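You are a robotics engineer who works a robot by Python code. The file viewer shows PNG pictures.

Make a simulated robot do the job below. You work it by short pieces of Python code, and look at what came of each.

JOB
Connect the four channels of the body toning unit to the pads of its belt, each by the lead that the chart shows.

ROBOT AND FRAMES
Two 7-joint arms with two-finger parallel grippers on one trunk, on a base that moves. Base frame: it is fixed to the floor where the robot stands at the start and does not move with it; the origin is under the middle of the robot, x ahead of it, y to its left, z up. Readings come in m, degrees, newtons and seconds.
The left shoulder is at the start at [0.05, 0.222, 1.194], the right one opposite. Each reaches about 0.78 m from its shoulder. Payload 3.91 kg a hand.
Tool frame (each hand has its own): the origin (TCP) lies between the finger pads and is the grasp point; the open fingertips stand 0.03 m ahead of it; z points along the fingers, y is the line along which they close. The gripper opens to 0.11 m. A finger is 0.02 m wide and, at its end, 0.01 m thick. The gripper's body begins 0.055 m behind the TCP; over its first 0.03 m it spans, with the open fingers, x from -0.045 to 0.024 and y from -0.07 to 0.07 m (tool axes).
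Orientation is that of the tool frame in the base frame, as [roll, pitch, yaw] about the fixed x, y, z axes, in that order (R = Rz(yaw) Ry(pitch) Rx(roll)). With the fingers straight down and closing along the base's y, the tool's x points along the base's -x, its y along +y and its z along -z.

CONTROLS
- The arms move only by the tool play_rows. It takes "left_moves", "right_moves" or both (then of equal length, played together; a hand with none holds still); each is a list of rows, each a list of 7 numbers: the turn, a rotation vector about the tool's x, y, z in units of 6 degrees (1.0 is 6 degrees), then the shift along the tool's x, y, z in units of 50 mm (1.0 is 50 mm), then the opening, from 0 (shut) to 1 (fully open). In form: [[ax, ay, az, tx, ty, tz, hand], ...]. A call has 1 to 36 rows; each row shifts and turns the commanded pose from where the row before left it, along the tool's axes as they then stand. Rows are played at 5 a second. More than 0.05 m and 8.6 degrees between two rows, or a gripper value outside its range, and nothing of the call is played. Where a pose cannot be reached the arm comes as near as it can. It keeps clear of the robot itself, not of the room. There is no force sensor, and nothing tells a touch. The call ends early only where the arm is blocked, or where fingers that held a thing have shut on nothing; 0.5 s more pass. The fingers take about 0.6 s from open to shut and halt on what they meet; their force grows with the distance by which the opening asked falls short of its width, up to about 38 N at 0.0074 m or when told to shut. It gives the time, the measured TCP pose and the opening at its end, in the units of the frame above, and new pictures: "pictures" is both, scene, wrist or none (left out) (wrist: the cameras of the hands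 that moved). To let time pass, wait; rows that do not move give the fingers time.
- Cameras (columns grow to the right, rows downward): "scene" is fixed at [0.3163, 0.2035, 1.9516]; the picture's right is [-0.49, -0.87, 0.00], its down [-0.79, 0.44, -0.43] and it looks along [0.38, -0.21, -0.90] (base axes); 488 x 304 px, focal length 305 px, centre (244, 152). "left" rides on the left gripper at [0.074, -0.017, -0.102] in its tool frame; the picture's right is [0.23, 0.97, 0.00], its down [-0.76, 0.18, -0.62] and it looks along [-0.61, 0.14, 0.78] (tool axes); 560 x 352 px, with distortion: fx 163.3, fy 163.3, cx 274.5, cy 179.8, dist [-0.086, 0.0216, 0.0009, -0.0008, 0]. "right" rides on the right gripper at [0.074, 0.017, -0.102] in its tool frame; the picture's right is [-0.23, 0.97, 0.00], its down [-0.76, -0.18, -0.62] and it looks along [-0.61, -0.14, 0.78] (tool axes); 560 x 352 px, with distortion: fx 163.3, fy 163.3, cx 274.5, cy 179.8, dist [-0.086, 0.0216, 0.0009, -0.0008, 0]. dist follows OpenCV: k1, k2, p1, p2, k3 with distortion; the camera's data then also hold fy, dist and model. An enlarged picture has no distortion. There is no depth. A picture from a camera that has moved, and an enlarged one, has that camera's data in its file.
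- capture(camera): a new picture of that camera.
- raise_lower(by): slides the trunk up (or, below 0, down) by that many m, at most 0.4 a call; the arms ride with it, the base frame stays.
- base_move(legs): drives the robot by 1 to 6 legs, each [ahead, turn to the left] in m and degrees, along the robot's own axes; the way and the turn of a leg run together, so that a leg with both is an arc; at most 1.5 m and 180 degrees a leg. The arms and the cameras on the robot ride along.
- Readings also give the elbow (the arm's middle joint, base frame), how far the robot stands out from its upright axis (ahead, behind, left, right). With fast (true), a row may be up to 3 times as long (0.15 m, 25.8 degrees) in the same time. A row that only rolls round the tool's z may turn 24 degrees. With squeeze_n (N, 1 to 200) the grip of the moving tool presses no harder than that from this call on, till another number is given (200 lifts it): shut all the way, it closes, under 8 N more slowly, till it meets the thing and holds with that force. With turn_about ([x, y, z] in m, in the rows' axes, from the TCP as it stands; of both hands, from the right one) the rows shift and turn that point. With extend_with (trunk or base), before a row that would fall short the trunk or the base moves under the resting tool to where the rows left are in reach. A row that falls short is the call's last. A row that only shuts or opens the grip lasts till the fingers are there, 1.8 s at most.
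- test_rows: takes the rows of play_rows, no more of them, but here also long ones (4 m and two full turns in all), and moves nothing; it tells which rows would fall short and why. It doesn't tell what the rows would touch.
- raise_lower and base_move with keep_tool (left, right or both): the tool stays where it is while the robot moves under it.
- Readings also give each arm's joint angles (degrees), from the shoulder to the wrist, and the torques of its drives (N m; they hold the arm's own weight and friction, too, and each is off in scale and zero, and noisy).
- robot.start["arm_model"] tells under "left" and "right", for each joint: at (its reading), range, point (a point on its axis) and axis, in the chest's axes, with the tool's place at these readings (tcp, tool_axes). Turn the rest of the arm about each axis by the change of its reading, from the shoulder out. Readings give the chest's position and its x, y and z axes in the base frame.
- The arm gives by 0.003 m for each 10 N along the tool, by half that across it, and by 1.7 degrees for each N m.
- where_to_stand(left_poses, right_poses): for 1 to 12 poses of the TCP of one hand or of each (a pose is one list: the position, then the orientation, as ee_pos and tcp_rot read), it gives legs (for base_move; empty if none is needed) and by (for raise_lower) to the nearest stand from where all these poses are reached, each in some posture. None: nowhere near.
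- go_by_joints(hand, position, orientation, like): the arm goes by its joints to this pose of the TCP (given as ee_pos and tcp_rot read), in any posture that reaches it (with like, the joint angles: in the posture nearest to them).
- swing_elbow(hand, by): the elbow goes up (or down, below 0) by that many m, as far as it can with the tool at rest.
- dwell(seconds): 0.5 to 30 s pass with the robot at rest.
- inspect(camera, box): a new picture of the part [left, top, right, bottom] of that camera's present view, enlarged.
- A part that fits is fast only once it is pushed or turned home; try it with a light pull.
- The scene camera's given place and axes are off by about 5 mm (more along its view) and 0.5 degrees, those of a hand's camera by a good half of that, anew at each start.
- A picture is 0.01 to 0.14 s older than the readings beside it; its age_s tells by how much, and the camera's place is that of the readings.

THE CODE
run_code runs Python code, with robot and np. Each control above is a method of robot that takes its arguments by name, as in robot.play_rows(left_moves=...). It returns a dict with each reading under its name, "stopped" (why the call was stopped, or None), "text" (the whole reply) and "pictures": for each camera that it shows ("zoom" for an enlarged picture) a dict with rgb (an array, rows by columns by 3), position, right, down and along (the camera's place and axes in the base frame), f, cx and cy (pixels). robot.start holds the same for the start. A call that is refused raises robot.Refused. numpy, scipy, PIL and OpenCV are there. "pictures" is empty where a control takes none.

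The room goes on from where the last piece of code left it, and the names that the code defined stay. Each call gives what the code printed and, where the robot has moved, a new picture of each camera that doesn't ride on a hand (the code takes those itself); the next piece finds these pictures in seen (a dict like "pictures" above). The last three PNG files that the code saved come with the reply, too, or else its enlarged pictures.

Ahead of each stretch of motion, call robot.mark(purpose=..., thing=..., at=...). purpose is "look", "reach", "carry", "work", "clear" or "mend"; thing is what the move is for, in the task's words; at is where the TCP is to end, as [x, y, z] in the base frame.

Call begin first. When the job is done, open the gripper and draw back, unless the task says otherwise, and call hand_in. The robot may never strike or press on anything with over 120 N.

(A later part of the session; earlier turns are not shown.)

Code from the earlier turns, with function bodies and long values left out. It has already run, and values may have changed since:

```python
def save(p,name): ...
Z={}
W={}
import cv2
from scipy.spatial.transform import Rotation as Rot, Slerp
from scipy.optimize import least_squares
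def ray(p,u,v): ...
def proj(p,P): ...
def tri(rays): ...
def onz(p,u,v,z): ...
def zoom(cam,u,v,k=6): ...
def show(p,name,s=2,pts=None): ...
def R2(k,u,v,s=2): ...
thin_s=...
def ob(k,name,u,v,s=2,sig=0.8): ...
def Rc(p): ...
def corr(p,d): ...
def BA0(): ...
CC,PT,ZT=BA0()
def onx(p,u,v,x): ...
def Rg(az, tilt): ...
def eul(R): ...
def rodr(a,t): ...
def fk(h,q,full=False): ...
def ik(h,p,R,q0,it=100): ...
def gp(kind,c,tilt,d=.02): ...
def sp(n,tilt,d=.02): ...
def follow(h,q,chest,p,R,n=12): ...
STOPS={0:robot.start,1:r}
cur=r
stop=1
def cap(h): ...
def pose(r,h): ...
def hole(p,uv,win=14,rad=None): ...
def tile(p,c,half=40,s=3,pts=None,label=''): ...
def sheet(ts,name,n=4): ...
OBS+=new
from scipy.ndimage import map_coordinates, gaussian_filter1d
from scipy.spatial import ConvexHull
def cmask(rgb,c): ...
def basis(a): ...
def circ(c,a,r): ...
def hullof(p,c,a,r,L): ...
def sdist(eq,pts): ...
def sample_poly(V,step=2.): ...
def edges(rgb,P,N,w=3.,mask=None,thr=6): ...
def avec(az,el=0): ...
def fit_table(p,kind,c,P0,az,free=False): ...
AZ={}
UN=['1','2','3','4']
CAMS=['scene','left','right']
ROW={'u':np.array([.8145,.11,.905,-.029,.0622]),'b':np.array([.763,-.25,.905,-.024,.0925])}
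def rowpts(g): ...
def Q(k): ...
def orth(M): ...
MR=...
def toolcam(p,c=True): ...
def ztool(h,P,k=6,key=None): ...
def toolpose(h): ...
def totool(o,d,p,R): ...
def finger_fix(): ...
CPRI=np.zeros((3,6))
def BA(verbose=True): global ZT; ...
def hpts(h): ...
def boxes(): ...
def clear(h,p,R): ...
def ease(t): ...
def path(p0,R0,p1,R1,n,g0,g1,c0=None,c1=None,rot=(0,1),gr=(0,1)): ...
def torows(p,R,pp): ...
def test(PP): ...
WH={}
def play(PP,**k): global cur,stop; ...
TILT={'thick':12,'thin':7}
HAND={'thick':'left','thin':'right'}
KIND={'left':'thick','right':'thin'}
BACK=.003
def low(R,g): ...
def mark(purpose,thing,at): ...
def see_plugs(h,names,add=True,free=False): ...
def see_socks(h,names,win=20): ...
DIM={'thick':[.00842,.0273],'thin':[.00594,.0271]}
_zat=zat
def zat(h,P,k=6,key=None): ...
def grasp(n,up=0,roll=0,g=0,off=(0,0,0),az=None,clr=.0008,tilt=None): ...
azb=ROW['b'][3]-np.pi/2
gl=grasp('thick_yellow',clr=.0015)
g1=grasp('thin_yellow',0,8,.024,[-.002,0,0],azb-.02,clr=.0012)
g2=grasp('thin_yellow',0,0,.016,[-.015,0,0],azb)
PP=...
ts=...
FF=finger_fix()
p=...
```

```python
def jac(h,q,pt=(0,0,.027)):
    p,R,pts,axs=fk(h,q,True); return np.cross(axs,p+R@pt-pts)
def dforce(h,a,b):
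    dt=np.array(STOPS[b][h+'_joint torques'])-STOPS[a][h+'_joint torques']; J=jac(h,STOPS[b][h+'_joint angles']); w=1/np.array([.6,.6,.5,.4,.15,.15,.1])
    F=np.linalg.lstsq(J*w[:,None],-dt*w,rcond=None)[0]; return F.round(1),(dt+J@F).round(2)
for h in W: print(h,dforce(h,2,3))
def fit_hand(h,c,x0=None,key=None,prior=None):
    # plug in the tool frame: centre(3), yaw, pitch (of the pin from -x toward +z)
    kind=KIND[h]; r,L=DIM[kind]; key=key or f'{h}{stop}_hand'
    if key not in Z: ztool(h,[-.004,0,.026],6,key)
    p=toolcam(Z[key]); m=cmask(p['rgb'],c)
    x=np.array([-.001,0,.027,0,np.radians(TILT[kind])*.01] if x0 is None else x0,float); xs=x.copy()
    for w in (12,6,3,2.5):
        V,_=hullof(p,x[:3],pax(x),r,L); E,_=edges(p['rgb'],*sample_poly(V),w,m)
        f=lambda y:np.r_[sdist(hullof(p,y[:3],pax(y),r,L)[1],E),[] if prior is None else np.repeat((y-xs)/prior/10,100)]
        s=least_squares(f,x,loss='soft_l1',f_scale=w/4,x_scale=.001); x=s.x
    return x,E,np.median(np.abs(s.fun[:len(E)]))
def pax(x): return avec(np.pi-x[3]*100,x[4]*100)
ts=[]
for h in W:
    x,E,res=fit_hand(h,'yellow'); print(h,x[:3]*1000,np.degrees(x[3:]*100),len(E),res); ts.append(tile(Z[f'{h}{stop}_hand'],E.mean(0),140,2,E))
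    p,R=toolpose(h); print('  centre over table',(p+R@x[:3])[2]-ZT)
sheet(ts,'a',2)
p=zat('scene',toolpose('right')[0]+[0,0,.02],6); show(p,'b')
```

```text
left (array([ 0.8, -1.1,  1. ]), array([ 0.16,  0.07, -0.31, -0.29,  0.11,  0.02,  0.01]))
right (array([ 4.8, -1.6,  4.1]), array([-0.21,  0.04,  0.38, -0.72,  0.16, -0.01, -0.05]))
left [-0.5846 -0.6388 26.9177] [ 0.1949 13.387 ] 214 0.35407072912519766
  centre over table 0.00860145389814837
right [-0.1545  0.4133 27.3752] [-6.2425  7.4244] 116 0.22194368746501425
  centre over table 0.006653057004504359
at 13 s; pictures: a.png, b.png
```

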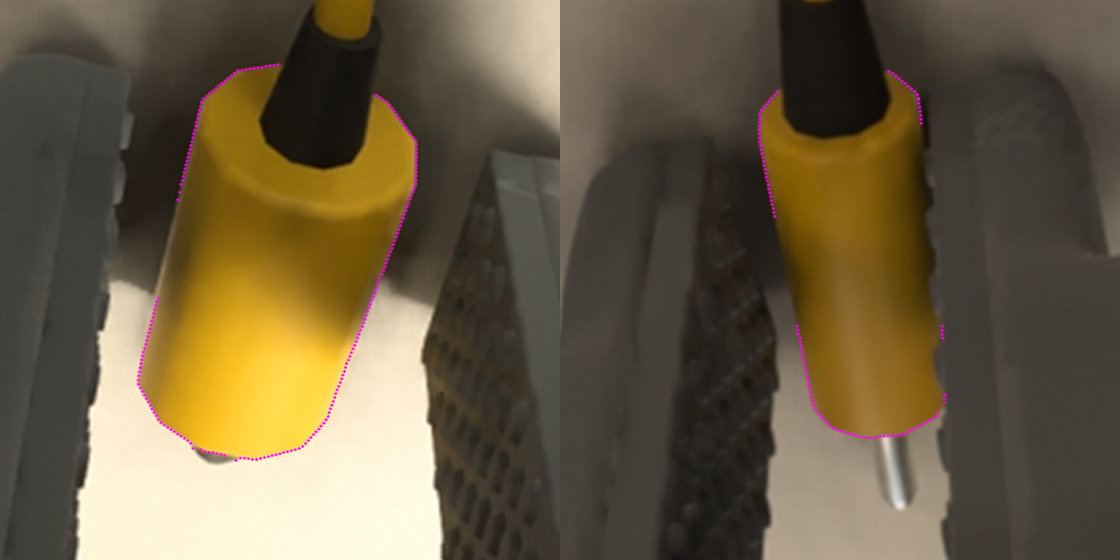

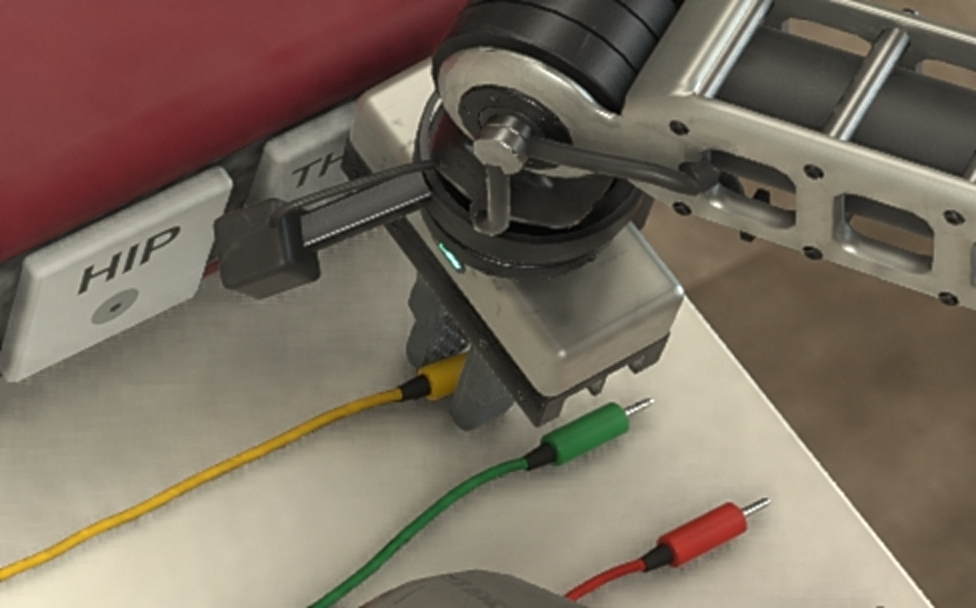

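```python
mark('reach','the two plugs of the yellow lead',gl[0])
pl_,Rl=toolpose('left'); pr_,Rr=toolpose('right')
PP={'left':[(pl_+[.0004,0,-.0012],Rl,.023),(pl_+[.0004,0,-.0012],Rl,0)],'right':[(pr_,Rr,.016),(pr_,Rr,0)]}
play(PP)
ts=[];XH={}
for h in W:
    x,E,res=fit_hand(h,'yellow'); XH[h]=x; print(h,x[:3]*1000,np.degrees(x[3:]*100),len(E),res,dforce(h,2,stop)); ts.append(tile(Z[f'{h}{stop}_hand'],E.mean(0),140,2,E))
sheet(ts,'a',2)
```

```text
stop 4 t 13.6 stopped: None chest [0.2238, 0.0014, 1.1926]
left ee [0.7841, 0.4014, 0.8919] by cam [0.7832 0.4002 0.8925] miss mm [-0.8 -0.6  1.7] deg [-0.06  0.01  0.05] gap 0.0152 
  q [91.4, 39.1, -121.5, 55.1, 97.0, -67.7, 101.0] tq [9.39, -0.21, 3.05, -1.8, -0.16, -0.06, -0.1]
right ee [0.6925, -0.3997, 0.8911] by cam [ 0.693  -0.3989  0.8911] miss mm [-0.6  1.4  0.1] deg [-0.33  0.21  0.04] gap 0.0105 
  q [80.1, 60.7, -97.5, 84.5, -100.3, 76.7, -61.9] tq [11.1, -0.15, 2.88, -2.3, -0.17, -0.16, -0.27]
left [-0.7256  0.1116 26.8343] [ 0.2303 11.7125] 121 0.4022163752659935 (array([ 0.3, -0.6,  2.6]), array([ 0.15, -0.57, -0.5 , -0.35,  0.06, -0.01, -0.  ]))
right [ 0.012  -0.1573 26.7439] [0.3266 8.2353] 70 0.19931913411504354 (array([-0.4,  1. ,  4.2]), array([ 0.13, -1.01,  0.01, -0.89,  0.1 ,  0.08, -0.09]))
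at 14 s; pictures: scene, a.png
```

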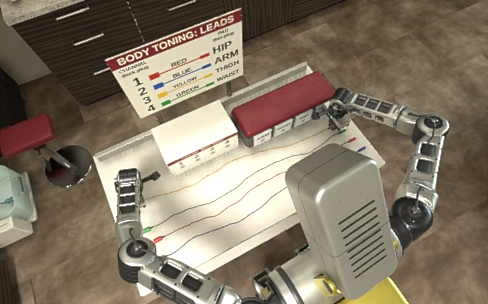

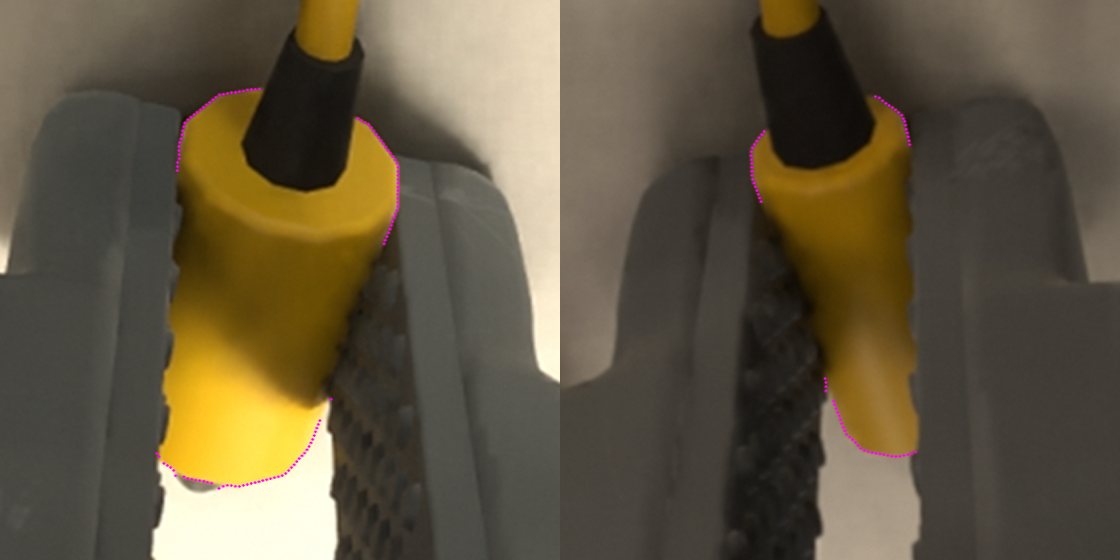

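```python
def fit_grip(h,c):
    kind=KIND[h]; r,L=DIM[kind]; x,E,res=fit_hand(h,c); p=toolcam(Z[f'{h}{stop}_hand']); pt,R=toolpose(h)
    def f(y):
        d=sdist(hullof(p,y[:3],pax(y),r,L)[1],E); d=np.sign(d)*np.sqrt(2*(np.sqrt(1+d*d)-1))
        return np.r_[d/2,((pt+R@y[:3])[2]-ZT-r)/.0002,(R@pax(y))[2]/.005,y[3]*100/.005]
    s=least_squares(f,x,x_scale=.001); print(h,'free',(x[:3]*1000).round(2),np.degrees(x[3:]*100).round(1),round(res,2),'on table',(s.x[:3]*1000).round(2),np.degrees(s.x[3:]*100).round(1),np.median(np.abs(s.fun[:-3]*2)).round(2))
    return s.x,x
ts=see_plugs('left',['thick_green','thick_red','thick_blue'])+see_plugs('right',['thin_red','thin_blue'])+see_socks('right',['THIGH'],30); BA(False)
XF={};GK={}
for h in W: XH[h],XF[h]=fit_grip(h,'yellow'); GK[h]=f'{h}{stop}_hand'; print(toolpose(h)[0])
PIN={'thick':.0097,'thin':.0142}
def sock_axis(n): return avec(ROW['u' if n in UN else 'b'][3])
def seat(h,n,gap,off=(0,0,0)):
    # tool pose with the plug body's front 'gap' from the face
    x=XH[h]; a=sock_axis(n); at=pax(x); yt=np.array([0,1.,0]); yt-=at*(at@yt); yt/=np.linalg.norm(yt)
    yw=np.cross([0,0,1.],a); R=np.stack([a,yw,np.cross(a,yw)],1)@np.stack([at,yt,np.cross(at,yt)],1).T
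    return PT[n]-a*(gap+DIM[KIND[h]][1]/2)-R@x[:3]+off,R
def state(h,n):
    p,R=toolpose(h); x=XH[h]; a=sock_axis(n); B=np.stack([a,np.cross([0,0,1.],a),[0,0,1.]]); ax=R@pax(x); fr=p+R@x[:3]+ax*DIM[KIND[h]][1]/2
    print(h,n,'tip (in,left,up) mm',(B@(fr+ax*PIN[KIND[h]]-PT[n])*1000).round(2),'front',(B@(fr-PT[n])*1000).round(2),'yaw,pitch',np.degrees((B@ax)[1:]).round(2))
sl=seat('left','3',PIN['thick']+.008); sr=seat('right','THIGH',PIN['thin']+.008)
PP={'left':path(*toolpose('left'),*sl,18,0,0,c0=[-.03,0,.08],c1=[-.09,.03,.01],rot=(.05,.95)),'right':path(*toolpose('right'),*sr,18,0,0,c0=[-.005,0,.055],c1=[-.04,0.005,.005],rot=(.05,.95))}
test(PP); print(sl,sr)
```

```text
left4_thick_green [0.6762 0.4139 0.8656] d mm [-0.8 -0.1  0. ] az 88.1 88.8 16.84 27.3 233 0.5
left4_thick_red [0.6254 0.3918 0.8656] d mm [-1.2 -0.1  0. ] az 88.5 88.8 16.84 27.3 265 0.07
left4_thick_blue [0.5604 0.4087 0.8656] d mm [-1.8 -0.   0. ] az 89.3 89.4 16.84 27.3 253 0.2
right4_thin_red [ 0.604  -0.4346  0.8631] d mm [1.  1.1 0. ] az -91.8 -91.4 11.88 27.1 159 0.4
right4_thin_blue [ 0.5525 -0.4419  0.8631] d mm [1.2 1.3 0. ] az -90.5 -90.4 11.88 27.1 135 0.05
right4_THIGH [268.8 177.9] [281.1 169.3]
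BA cost 39.5 115 table 0.8573 0.0007
('left', 4) [ 0.   -0.05 -0.02] [-0.0001  0.      0.0004]
('right', 4) [-0.03 -0.01 -0.02] [-0.0005  0.0006  0.0007]
[('S_b2', 3.7)]
left free [-0.87  0.07 26.9 ] [ 0.2 11.7] 0.41 on table [-1.03  0.11 27.16] [ 0.2 11.8] 0.41
[0.7834 0.4006 0.8922]
right free [-0.23 -0.16 26.75] [0.3 8.2] 0.2 on table [-1.   -0.41 28.1 ] [0.2 7.3] 0.46
[ 0.6923 -0.3997  0.8911]
left clear 0.0089 max deg 7.98 max m 0.038000000000000006
right clear 0.0065 max deg 8.28 max m 0.007000000000000001
every row is in reach
(array([0.7711, 0.0801, 0.9336]), array([[-0.9783,  0.0356,  0.204 ],
       [ 0.0349,  0.9994, -0.0073],
       [-0.2041,  0.    , -0.9789]])) (array([ 0.7136, -0.386 ,  0.9342]), array([[-0.9914,  0.0312,  0.1273],
       [ 0.0309,  0.9995, -0.004 ],
       [-0.1273, -0.    , -0.9919]]))
at 14 s; pictures: scene, 120_zoom.png, 121_zoom.png, 122_zoom.png
```

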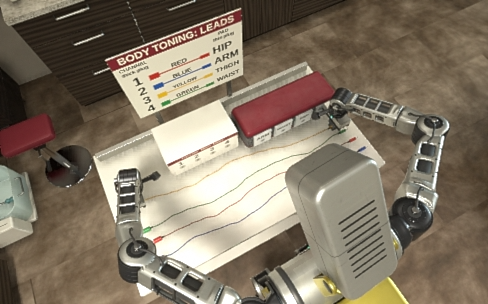

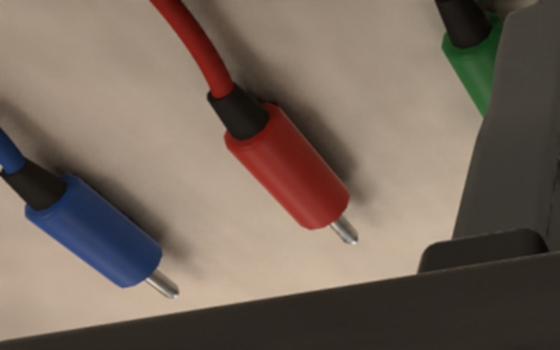

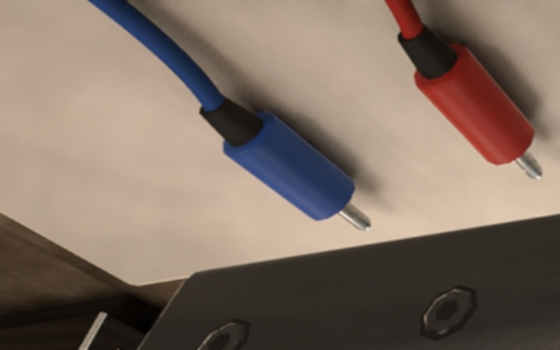

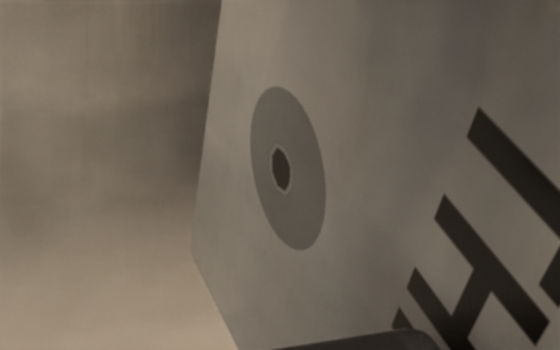

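```python
CMD={'left':(gl[0]+[.0004,0,-.0012],gl[1]),'right':g2}
def test(PP):
    kw={h+'_moves':torows(*CMD[h],pp) for h,pp in PP.items()}
    for h,pp in PP.items():
        a=np.array(kw[h+'_moves']); print(h,'clear',round(min(clear(h,p,R) for p,R,g in pp),4),'max deg',(np.linalg.norm(a[:,:3],axis=1).max()*6).round(2),'max m',(np.linalg.norm(a[:,3:6],axis=1).max()*.05).round(3))
    t=robot.test_rows(**kw)['text']; print(t); return t.startswith('every row')
def play(PP,**k):
    global cur,stop
    r=robot.play_rows(**{h+'_moves':torows(*CMD[h],pp) for h,pp in PP.items()},**k); cur=r; stop+=1; STOPS[stop]=r
    for h in('left','right'): W[h]=cap(h); WH[h,stop]=W[h]
    print('stop',stop,'t',r['clock'],'stopped:',r['stopped'],'chest',r['chest position'])
    for h,pp in PP.items():
        CMD[h]=pp[-1][:2]
        p,R=toolpose(h); print(h,'ee',r[h+'_ee_pos'],'by cam',p,'miss mm',((p-pp[-1][0])*1000).round(1),'deg',np.degrees(Rot.from_matrix(R@pp[-1][1].T).as_rotvec()).round(2),'gap',r[h+'_finger_gap'],'\n  q',r[h+'_joint angles'],'tq',r[h+'_joint torques'])
    return r
def handpics(name='a',hs=('left','right')):
    ts=[]
    for h in hs:
        k=f'{h}{stop}_hand'
        if k not in Z: ztool(h,[-.004,0,.026],6,k)
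        p=ztool(h,[-.018,0,.028],6,f'{h}{stop}_front'); ts.append(cv2.resize(p['rgb'][:,120:440],(640,700),interpolation=cv2.INTER_CUBIC))
    sheet(ts,name,len(ts))
PP={'left':path(*CMD['left'],*sl,18,0,0,c0=[-.03,0,.08],c1=[-.09,.03,.01],rot=(.05,.95)),'right':path(*CMD['right'],*sr,18,0,0,c0=[-.005,0,.06],c1=[-.04,0.005,.005],rot=(.06,.97))}
mark('carry','yellow lead: thick plug to channel 3, thin plug to the THIGH pad',sl[0])
play(PP)
handpics(); sheet([W['left']['rgb'],W['right']['rgb']],'b',2)
p=zat('scene',toolpose('right')[0]+[0,0,-.01],6,f'scene{stop}_r'); show(p,'c')
```

```text
stop 5 t 17.5 stopped: None chest [0.225, -0.0006, 1.1951]
left ee [0.7694, 0.0795, 0.9337] by cam [0.7705 0.0779 0.9344] miss mm [-0.7 -2.2  0.8] deg [ 0.11 -0.14 -0.19] gap 0.0152 
  q [95.7, 17.8, -113.6, 76.8, 90.3, -63.5, 57.8] tq [11.21, -0.27, 5.44, -0.94, -0.17, 0.16, -0.01]
right ee [0.7142, -0.3831, 0.9358] by cam [ 0.7133 -0.3834  0.9343] miss mm [-0.4  2.6  0.2] deg [-0.25 -0.27  0.17] gap 0.0105 
  q [85.3, 63.8, -96.7, 87.8, -95.3, 72.3, -153.4] tq [12.47, -0.28, 4.38, -1.65, -0.09, -0.16, -0.2]
at 18 s; pictures: scene, a.png, b.png, c.png
```

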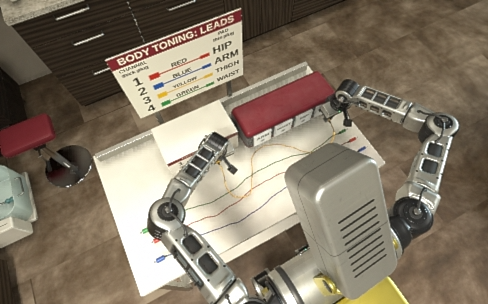

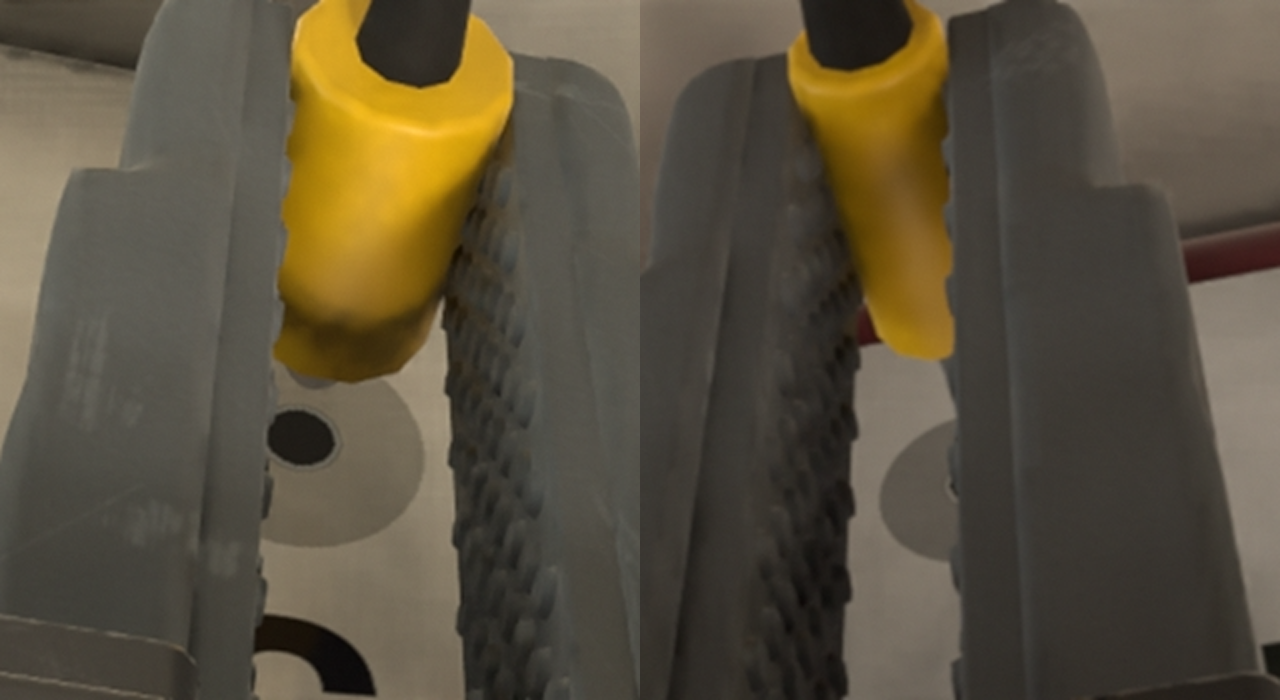

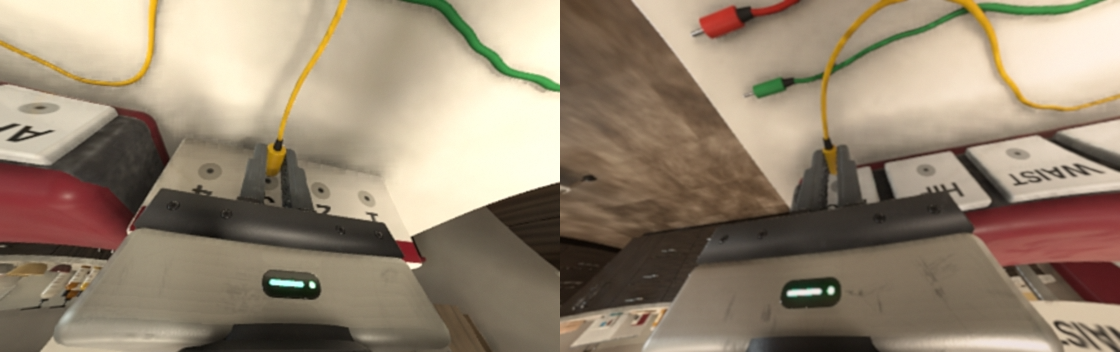

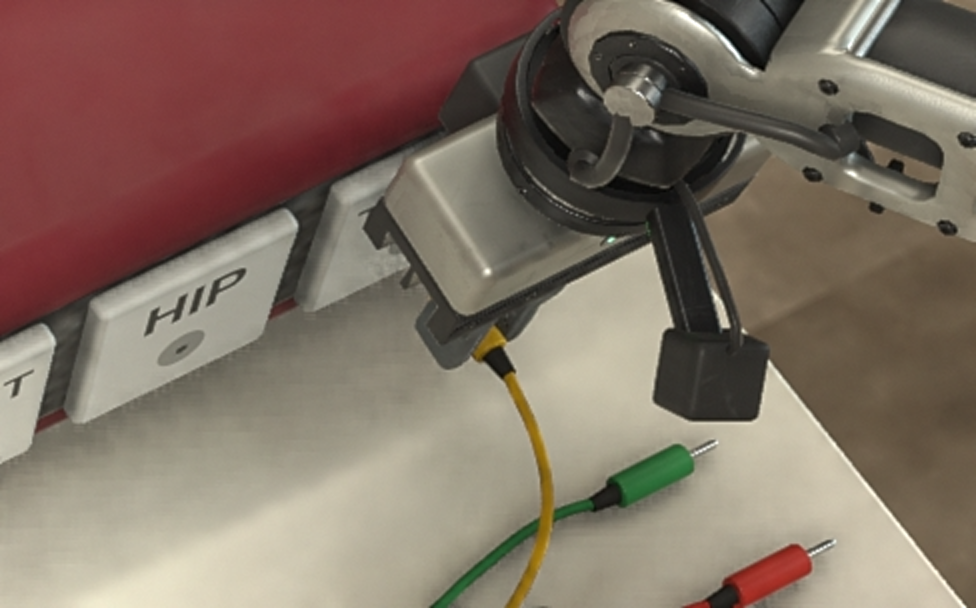

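```python
RR={'u':.0115,'b':.0095}
def ring(k,n,free=False):
    p=Q(k); a=sock_axis(n); e=np.cross([0,0,1.],a); x=np.array([0,0,RR['u' if n in UN else 'b']]); rgb=p['rgb'].astype(float)
    cen=lambda y:PT[n]+e*y[0]+[0,0,y[1]]
    g=lambda X:np.stack([map_coordinates(rgb[...,i],[X[:,1]-.5,X[:,0]-.5],order=1,mode='nearest') for i in range(3)],1)
    for w in (20,10,5,3):
        uv=proj(p,circ(cen(x),a,x[2])); P,N=sample_poly(uv[ConvexHull(uv).vertices])
        s=np.arange(-w,w+.1,.5); best=np.zeros(len(P)); off=np.zeros(len(P))
        for t in s:
            I,O,I2,O2=g(P+N*(t-1.5)),g(P+N*(t+1.5)),g(P+N*(t-4)),g(P+N*(t+4)); ra=I2.sum(1)/O2.sum(1)
            ok=(ra>.66)&(ra<.92)&(np.abs(I2[:,0]/I2[:,2]-O2[:,0]/O2[:,2])<.09)&(I2[:,0]/I2[:,2]>1.13); sc=(O-I).sum(1)*ok
            off[sc>best]=t; best=np.maximum(best,sc)
        ok=best>20; E,_=edges(p['rgb'],(P+N*off[:,None])[ok],N[ok],1.5,thr=3)
        def f(y):
            y=y if free else np.r_[y,x[2]]
            return sdist(ConvexHull(proj(p,circ(cen(y),a,y[2]))).equations,E)
        r=least_squares(f,x if free else x[:2],loss='cauchy',f_scale=w/8,x_scale=.001); x[:len(r.x)]=r.x
    return proj(p,cen(x)),x,E,np.median(np.abs(r.fun))
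ts=see_socks('left',['1','2','4','ARM'],25)+see_socks('right',['HIP','WAIST'],25); BA()
ts=[]
for h,n in [('left','1'),('left','2'),('left','3'),('left','4'),('left','ARM'),('right','HIP'),('right','WAIST'),('right','THIGH')]:
    k=f'{h}{stop}_{n}'; zat(h,PT[n],6,k); uv,x,E,res=ring(k,n,True); print(k,(x*1000).round(2),len(E),round(res,2)); ts.append(tile(Z[k],uv,70,2,E,k))
sheet(ts,'a')
for h,n in (('left','3'),('right','THIGH')):
    x,E,res=fit_hand(h,'yellow',XF[h]); print(h,'free',(x[:3]*1000).round(2),np.degrees(x[3:]*100).round(1),round(res,2)); state(h,n)
```

```text
left5_1 [267.7 173.7] [260.2 177.8]
left5_2 [271.9 173.2] [263.8 177. ]
left5_4 [289.7 176.7] [281.8 178.1]
left5_ARM [242.7 174.3] [229.  171.5]
right5_HIP [266.8 177.9] [271.8 177.3]
right5_WAIST [290.5 174.6] [299.4 173.3]
BA cost 44.5 121 table 0.8576 0.0007
unit [ 0.8099  0.1096  0.9076 -0.0333  0.0619] [0.0004 0.0004 0.0007 0.0013 0.0001]
belt [ 0.7575 -0.2497  0.9068 -0.0289  0.0919] [0.0004 0.0004 0.0007 0.0011 0.0001]
scene [-0.35 -0.94  0.34] [ 0.0025 -0.0007  0.0018]
left [-0.26  0.15  0.06] [-0.0001 -0.0028 -0.0039]
right [-0.3  -0.17  0.27] [ 0.0012 -0.0033 -0.0022]
fingers {'left': array([ 0.0023, -0.0001,  0.0005]), 'right': array([ 0.0018, -0.0002, -0.0004])}
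('left', 5) [ 0.03  0.07 -0.15] [ 0.0008 -0.0002 -0.    ]
('right', 5) [-0.   -0.03 -0.01] [-0.0001 -0.0001  0.0003]
[('S_b2', 3.9)]
left5_1 [-0.51  0.24 12.02] 155 0.09
left5_2 [-0.43  0.33 12.02] 171 0.1
left5_3 [ 1.68  0.55 10.26] 85 0.97
left5_4 [ 0.08  0.21 11.99] 194 0.12
left5_ARM [0.66 0.49 9.05] 231 0.14
right5_HIP [-0.18  0.4   9.06] 148 0.22
right5_WAIST [-0.28  0.34  9.08] 174 0.23
right5_THIGH [-0.2   0.55  8.93] 58 0.1
left free [-1.11  0.26 27.69] [ 0.4 11.1] 0.61
left 3 tip (in,left,up) mm [-8.83 -1.02  0.28] front [-18.53  -1.02   0.26] yaw,pitch [-0.    0.12]
right free [-1.25 -0.66 28.11] [-0.4  7.4] 0.52
right THIGH tip (in,left,up) mm [-7.74  2.25 -0.38] front [-21.94   2.21  -0.44] yaw,pitch [0.18 0.27]
at 18 s; pictures: a.png
```

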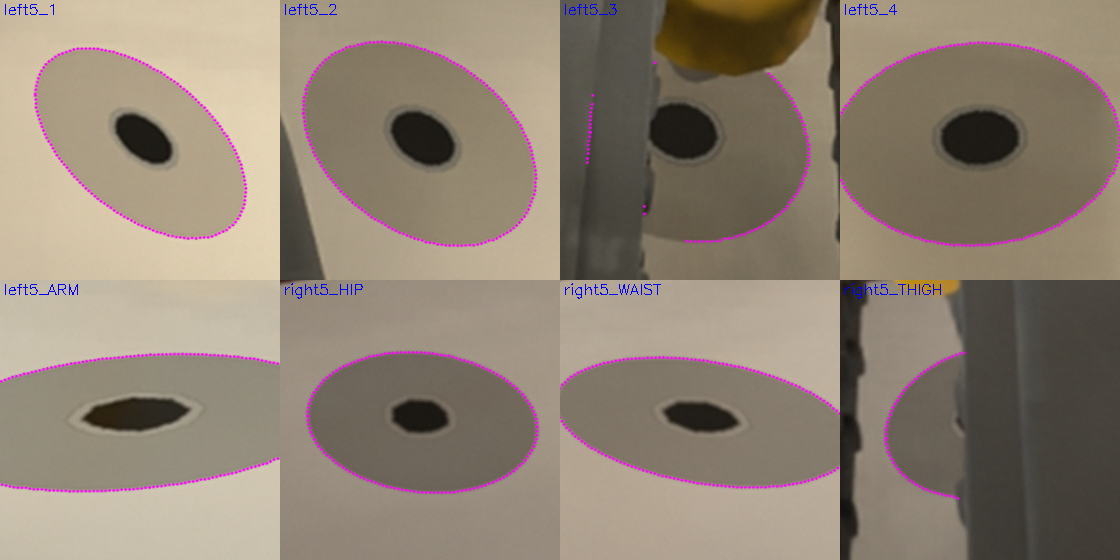

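```python
RR={'u':.012,'b':.00905}
def overlay(h,p,x,half=30,s=8):
    pt,R=toolpose(h); r,L=DIM[KIND[h]]; c=pt+R@x[:3]; a=R@pax(x)
    P=np.vstack([circ(c-a*L/2,a,r)[::4],circ(c-a*.0235,a,.003)[::8]]); return tile(p,proj(Q(p),c-a*.017),half,s,proj(Q(p),P))
p=Z[f'scene{stop}_r']
sheet([overlay('right',p,XH['right']),overlay('right',p,XF['right']),overlay('right',Z[f'right{stop}_hand'],XH['right'],80,3),overlay('right',Z[f'right{stop}_hand'],XF['right'],80,3)],'a',2)
print(hole(p,proj(Q(p),PT['HIP']),5,6),proj(Q(p),PT['HIP']))
```

```text
[ 90.9048 174.5955] [ 90.5    174.0979]
at 18 s; pictures: a.png
```

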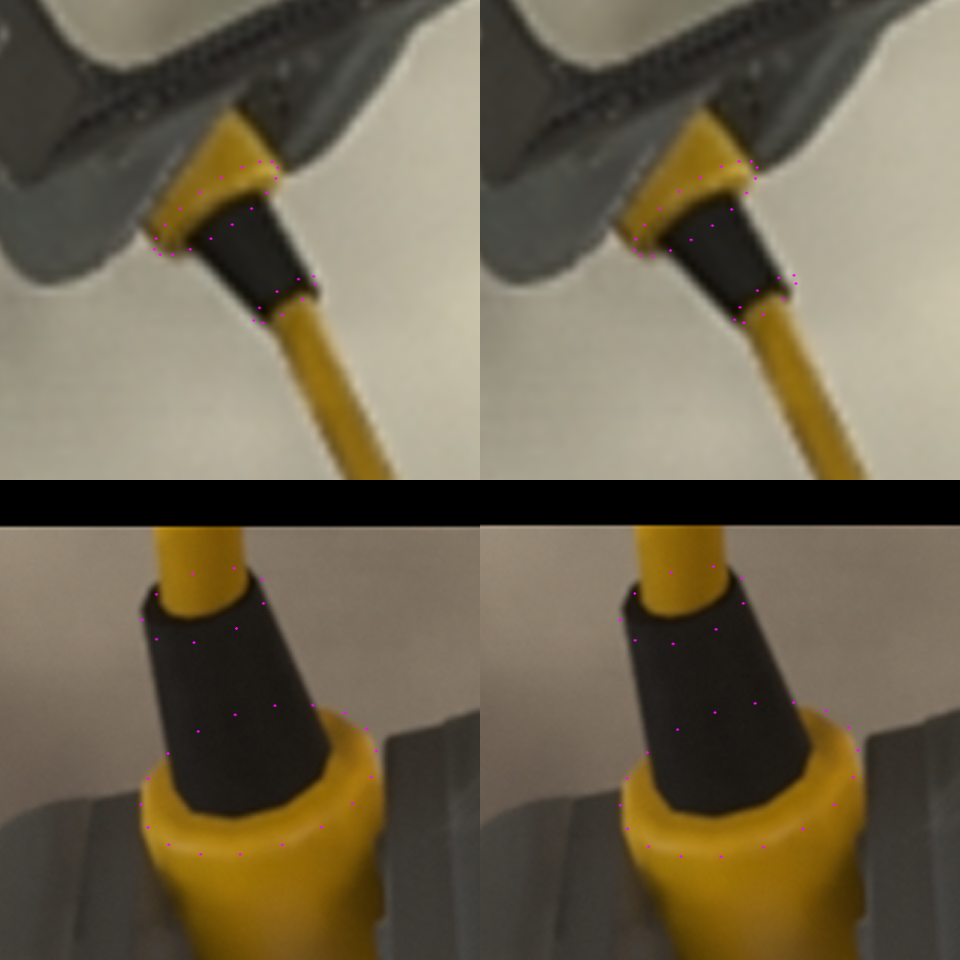

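```python
def sync(*hs):
    for h in hs: CMD[h]=toolpose(h)
def enter(h,n,depth=.004,N=7):
    t=seat(h,n,PIN[KIND[h]]-depth); p0,R0=CMD[h]; a=sock_axis(n); d=t[0]-p0; al=a*(d@a); rv=Rot.from_matrix(R0.T@t[1]).as_rotvec(); out=[]
    for i in range(1,N+1):
        s=min(1,i/2); out.append((p0+al*i/N+(d-al)*s,R0@Rot.from_rotvec(rv*s).as_matrix(),0))
    return out
def slip(h,c):
    # picture shift of the plug since it was gripped, mm at the plug
    k=f'{h}{stop}_hand'
    if k not in Z: ztool(h,[-.004,0,.026],6,k)
    out=[]
    for kk in (GK[h],k):
        p=toolcam(Z[kk]); V,eq=hullof(p,XH[h][:3],pax(XH[h]),*DIM[KIND[h]]); d=np.zeros(2)
        for w in (8,3):
            E,_=edges(p['rgb'],*sample_poly(V+d),w,cmask(p['rgb'],c)); d=least_squares(lambda y:sdist(eq,E-y),d,loss='soft_l1').x
        out.append(d/p['f']*150)
    return (out[1]-out[0]).round(2)
def check(c,NN,SS,ref,name='a'):
    for h in NN: see_socks(h,SS[h],25)
    BA(False)
    for h,n in NN.items(): state(h,n); print('   slip',slip(h,c),'force',dforce(h,ref,stop)[0],'lag mm',((toolpose(h)[0]-CMD[h][0])*1000).round(1))
    handpics(name,tuple(NN))
sync('left','right'); NN={'left':'3','right':'THIGH'}; SS={'left':['1','2','4'],'right':['HIP','WAIST']}; ref=stop
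PP={h:enter(h,n) for h,n in NN.items()}
mark('work','push the yellow plugs into channel 3 and the THIGH pad',seat('left','3',0)[0])
play(PP); check('yellow',NN,SS,ref)
```

```text
stop 6 t 19.3 stopped: None chest [0.2246, -0.0005, 1.195]
left ee [0.7809, 0.0795, 0.9326] by cam [0.7817 0.0797 0.9321] miss mm [-1.3  0.2 -1.9] deg [-0.04  0.1  -0.05] gap 0.0152 
  q [94.6, 16.6, -112.9, 72.7, 91.1, -63.9, 55.0] tq [12.01, 0.12, 5.51, -1.53, -0.46, 0.35, 0.01]
right ee [0.7241, -0.3857, 0.9358] by cam [ 0.7244 -0.386   0.935 ] miss mm [-0.8  0.2  0.4] deg [0.04 0.29 0.21] gap 0.0105 
  q [85.1, 61.7, -96.2, 83.7, -94.0, 72.8, -155.6] tq [13.96, 0.25, 4.62, -3.09, -0.33, -0.24, -0.27]
left6_1 [269.2 171.7] [266.8 168.2]
left6_2 [272.7 174.8] [271.4 170.6]
left6_4 [289.9 178.3] [293.5 174.9]
right6_HIP [267.2 180. ] [270.1 181.9]
right6_WAIST [293.9 174.5] [299.3 175.7]
BA cost 47.1 126 table 0.8575 0.0007
('left', 6) [-0.02 -0.01 -0.01] [-0.      0.0005 -0.0009]
('right', 6) [ 0.01 -0.03  0.01] [-0.0001 -0.0003  0.0003]
[('S_b2', 4.0)]
left 3 tip (in,left,up) mm [ 2.29 -0.05 -0.79] front [-7.41 -0.04 -0.78] yaw,pitch [-0.07 -0.07]
   slip [-0.02 -0.08] force [-1.7 -0.2 -0.4] lag mm [-1.6  0.1 -0.9]
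right THIGH tip (in,left,up) mm [ 2.98  0.13 -0.15] front [-11.22   0.08  -0.08] yaw,pitch [ 0.17 -0.31]
   slip [0.12 0.06] force [-0.9  1.7 -1.8] lag mm [-0.8  0.1 -0. ]
at 19 s; pictures: scene, a.png
```

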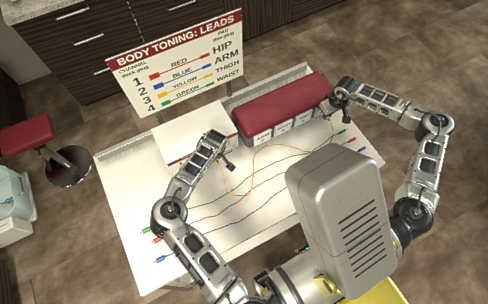

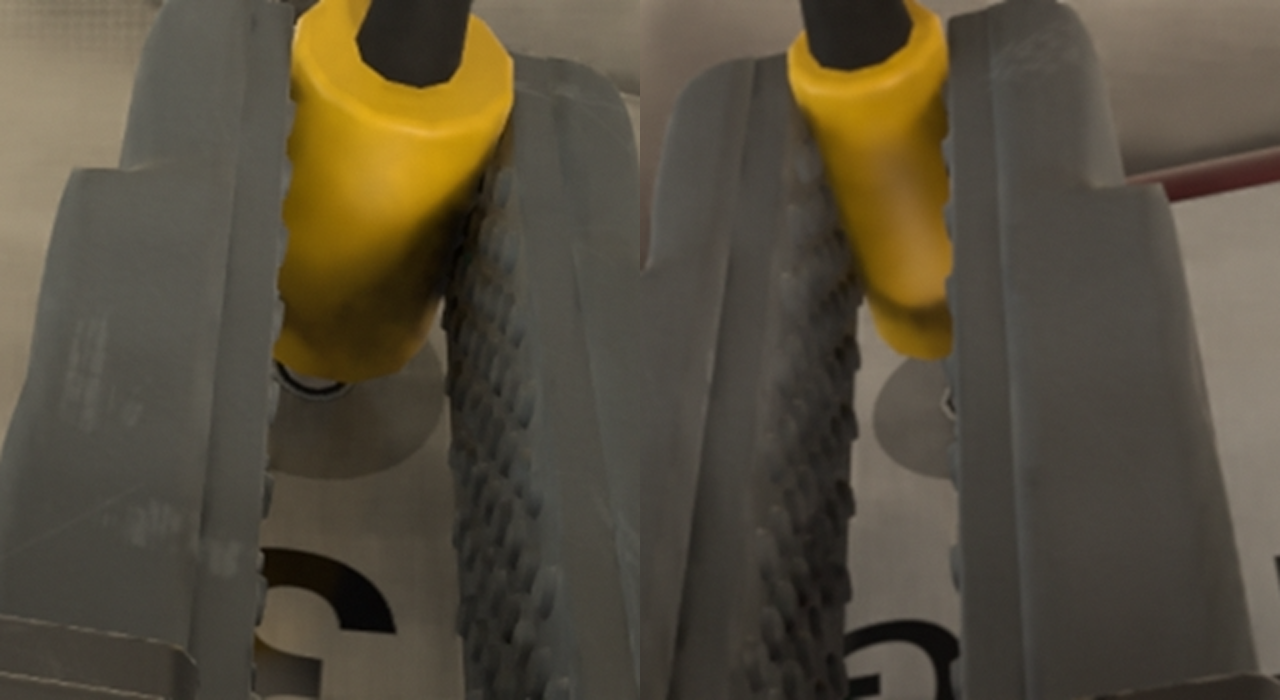

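```python
def front(h,n):
    p,R=toolpose(h); x=XH[h]; return p+R@(x[:3]+pax(x)*DIM[KIND[h]][1]/2)-PT[n]
def push(h,n,over=.002,N=6,k=.7):
    a=sock_axis(n); d=-front(h,n); al=a*(d@a); p0,R0=CMD[h]
    return [(p0+(al+a*over)*i/N+k*(d-al)*min(1,i/2),R0,0) for i in range(1,N+1)]
play({h:push(h,n) for h,n in NN.items()}); check('yellow',NN,SS,ref)
```

```text
stop 7 t 20.9 stopped: None chest [0.2218, 0.0005, 1.1932]
left ee [0.7851, 0.0802, 0.9323] by cam [0.786 0.079 0.932] miss mm [-6.4 -0.2 -2.5] deg [ 0.18  0.81 -0.13] gap 0.0152 
  q [93.9, 15.5, -112.3, 69.7, 92.2, -64.9, 52.8] tq [14.77, 1.26, 6.72, -4.23, -1.62, 1.59, -0.08]
right ee [0.7337, -0.3866, 0.936] by cam [ 0.7355 -0.3869  0.9344] miss mm [-3.  -0.2 -0.2] deg [0.12 0.88 0.22] gap 0.0105 
  q [84.9, 59.1, -95.9, 79.5, -93.0, 73.5, -157.4] tq [16.29, -0.41, 5.4, -4.32, -1.64, -1.94, -0.13]
left7_1 [270.3 173.9] [265.5 168.6]
left7_2 [273.5 173.3] [269.7 167.9]
left7_4 [290.9 179. ] [291.5 172.7]
right7_HIP [266.3 180.7] [261.9 184.9]
right7_WAIST [300.2 172.7] [291.7 177.6]
BA cost 50.5 131 table 0.8574 0.0006
('left', 7) [-0.03  0.02 -0.04] [ 0.0002  0.0008 -0.0008]
('right', 7) [0.03 0.03 0.01] [ 0.0002 -0.0004 -0.0004]
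[('S_b2', 3.9)]
left 3 tip (in,left,up) mm [ 6.48 -0.18 -0.8 ] front [-3.22 -0.17 -0.67] yaw,pitch [-0.11 -0.78]
   slip [ 0.   -0.12] force [-10.2   0.7  -1.3] lag mm [-6.5  0.1 -1.4]
right THIGH tip (in,left,up) mm [13.04  0.29 -0.44] front [-1.15  0.24 -0.22] yaw,pitch [ 0.2 -0.9]
   slip [0.07 0.11] force [-10.5   4.2   0.2] lag mm [-3.5  0.2 -0.3]
at 21 s; pictures: scene, a.png
```

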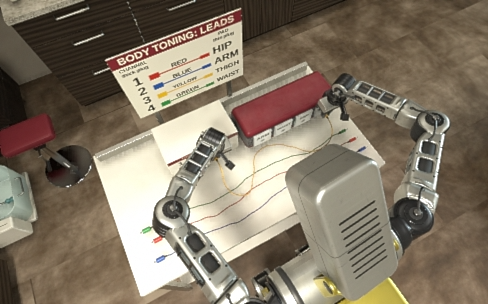

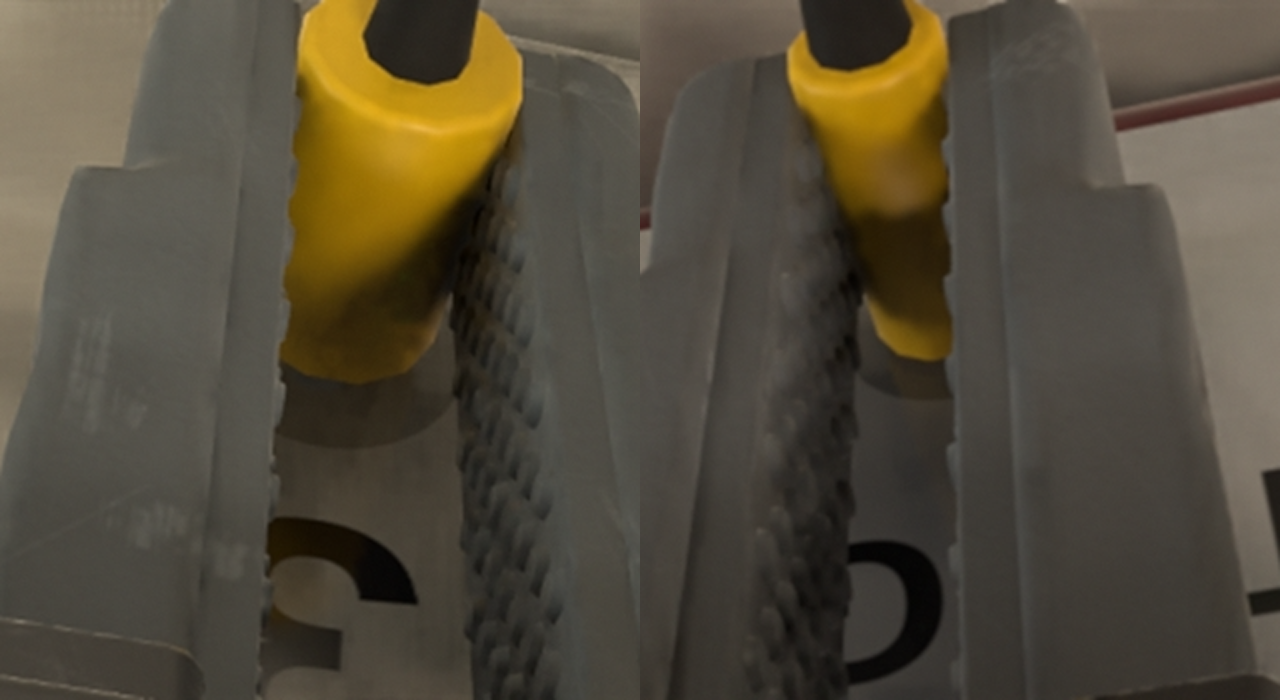

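```python
for h in W:
    dt=np.array(STOPS[stop][h+'_joint torques'])-STOPS[6][h+'_joint torques']; w=1/np.array([.3,.3,.3,.2,.08,.08,.08])
    for pt in [(-.01,0,.027),(-.045,0,-.06)]:
        J=jac(h,cur[h+'_joint angles'],np.array(pt)); F=np.linalg.lstsq(J*w[:,None],-dt*w,rcond=None)[0]; print(h,pt,F.round(1),(dt+J@F).round(2))
    print([ (fk(h,STOPS[s][h+'_joint angles'])[0]).round(4) for s in (5,6,7)])
u=ROW['u']; e=np.cross([0,0,1.],sock_axis('1'))
p=zat('left',u[:3]+e*.135+[0,0,.075],4); show(p,'a',2,proj(Q(p),np.array([u[:3]+e*.135+[0,0,z] for z in(.07,.08,.09)])))
p=zat('scene',toolpose('left')[0]+[0,0,.02],6); show(p,'b')
print(clear('left',*toolpose('left')))
```

```text
left (-0.01, 0, 0.027) [-8.6  0.9 -0.7] [-0.09  0.34  0.16 -0.27  0.12  0.03 -0.08]
left (-0.045, 0, -0.06) [-13.4   2.3  -0.4] [-0.06  0.45  0.01  0.34 -0.07  0.06 -0.01]
[array([ 0.5456,  0.0793, -0.2594]), array([ 0.5574,  0.0804, -0.2612]), array([ 0.563 ,  0.0801, -0.2618])]
right (-0.01, 0, 0.027) [-9.8  2.4  1.9] [ 0.42 -0.22 -0.65  0.51 -0.15  0.02  0.12]
right (-0.045, 0, -0.06) [-15.7   2.7   1.9] [ 0.2   0.57 -0.88  1.1  -0.39 -0.11  0.04]
[array([ 0.4894, -0.3837, -0.2584]), array([ 0.5006, -0.3864, -0.2582]), array([ 0.512 , -0.3864, -0.2592])]
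0.006482380186246542
at 21 s; pictures: a.png, b.png
```

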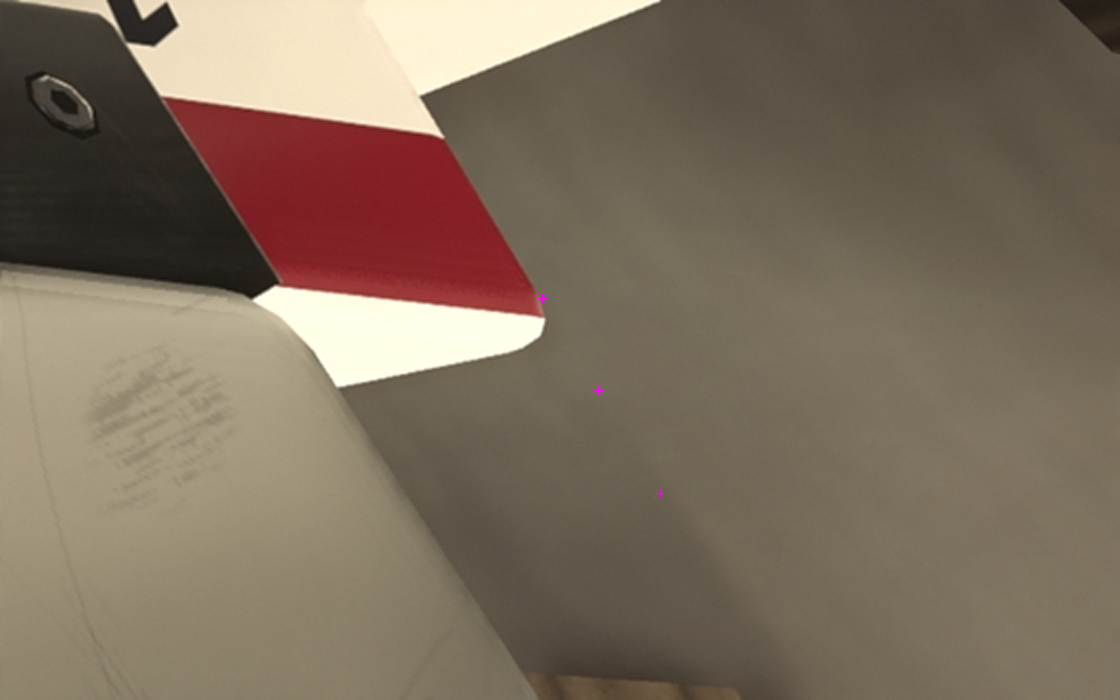

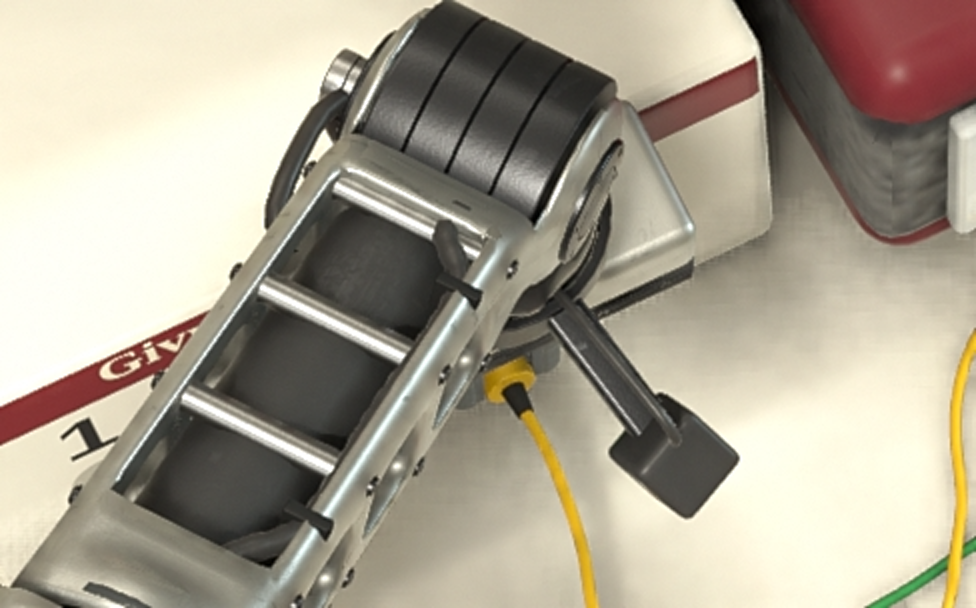

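```python
def nudge(h,n,d,pitch=0,N=3,up=0,g=0):
    p0,R0=CMD[h]; a=sock_axis(n); e=np.cross([0,0,1.],a); c=XH[h][:3]+pax(XH[h])*.014; out=[]
    for i in range(1,N+1):
        R=Rot.from_rotvec(-e*np.radians(pitch)*i/N).as_matrix()@R0; out.append((p0+R0@c-R@c+(a*d+[0,0,up])*i/N,R,g))
    return out
def moved():
    out=[]
    for n in ['4','ARM','HIP']:
        p=zat('scene',PT[n],6); uv=proj(Q(p),PT[n]); out.append((n,((hole(p,uv,6,6)-uv)*.65).round(1)))
    print('sockets in the scene camera, mm off',out)
play({'left':nudge('left','3',.004,1.0,up=.0005),'right':nudge('right','THIGH',.0025,1.0)}); check('yellow',NN,SS,ref); moved()
```

```text
stop 8 t 21.8 stopped: None chest [0.2214, 0.0006, 1.1932]
left ee [0.7882, 0.0803, 0.9325] by cam [0.7892 0.0789 0.9324] miss mm [-6.8 -0.1 -2.2] deg [ 0.09  1.1  -0.16] gap 0.0152 
  q [93.7, 15.3, -112.2, 68.9, 91.8, -64.4, 52.5] tq [14.73, 0.73, 7.11, -4.99, -1.65, 1.53, -0.14]
right ee [0.7353, -0.3863, 0.9344] by cam [ 0.736  -0.3865  0.9343] miss mm [-4.5  0.3 -0. ] deg [ 0.22  0.93 -0.09] gap 0.0105 
  q [84.7, 59.4, -95.8, 79.9, -93.6, 72.5, -156.8] tq [15.72, -0.39, 5.53, -4.59, -1.66, -2.04, -0.22]
left8_1 [269.2 172.8] [268.4 169.7]
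left8_2 [272.4 173.5] [271.6 169.7]
left8_4 [291.2 177.8] [289.6 172.7]
right8_HIP [269.2 182.2] [270.9 182.7]
right8_WAIST [298.  173.2] [301.7 173.6]
BA cost 51.6 136 table 0.8573 0.0006
('left', 8) [-0.02  0.02 -0.04] [0.0001 0.0006 0.0001]
('right', 8) [-0.   -0.02 -0.01] [-0.     -0.0001  0.0002]
[('S_b2', 3.9)]
left 3 tip (in,left,up) mm [10.57 -0.25 -0.72] front [ 0.87 -0.23 -0.7 ] yaw,pitch [-0.14 -0.08]
   slip [-0.03  0.01] force [-10.5   0.5  -1.7] lag mm [-6.3  0.2 -1.9]
right THIGH tip (in,left,up) mm [14.69  0.13 -0.18] front [ 0.49  0.17 -0.19] yaw,pitch [-0.13  0.06]
   slip [0.06 0.06] force [-11.3   4.3   1.3] lag mm [-4.4  0.2 -0.3]
sockets in the scene camera, mm off [('4', array([-13.2,  -4.8])), ('ARM', array([0.3, 0.4])), ('HIP', array([0.2, 0.3]))]
at 22 s; pictures: scene, a.png
```

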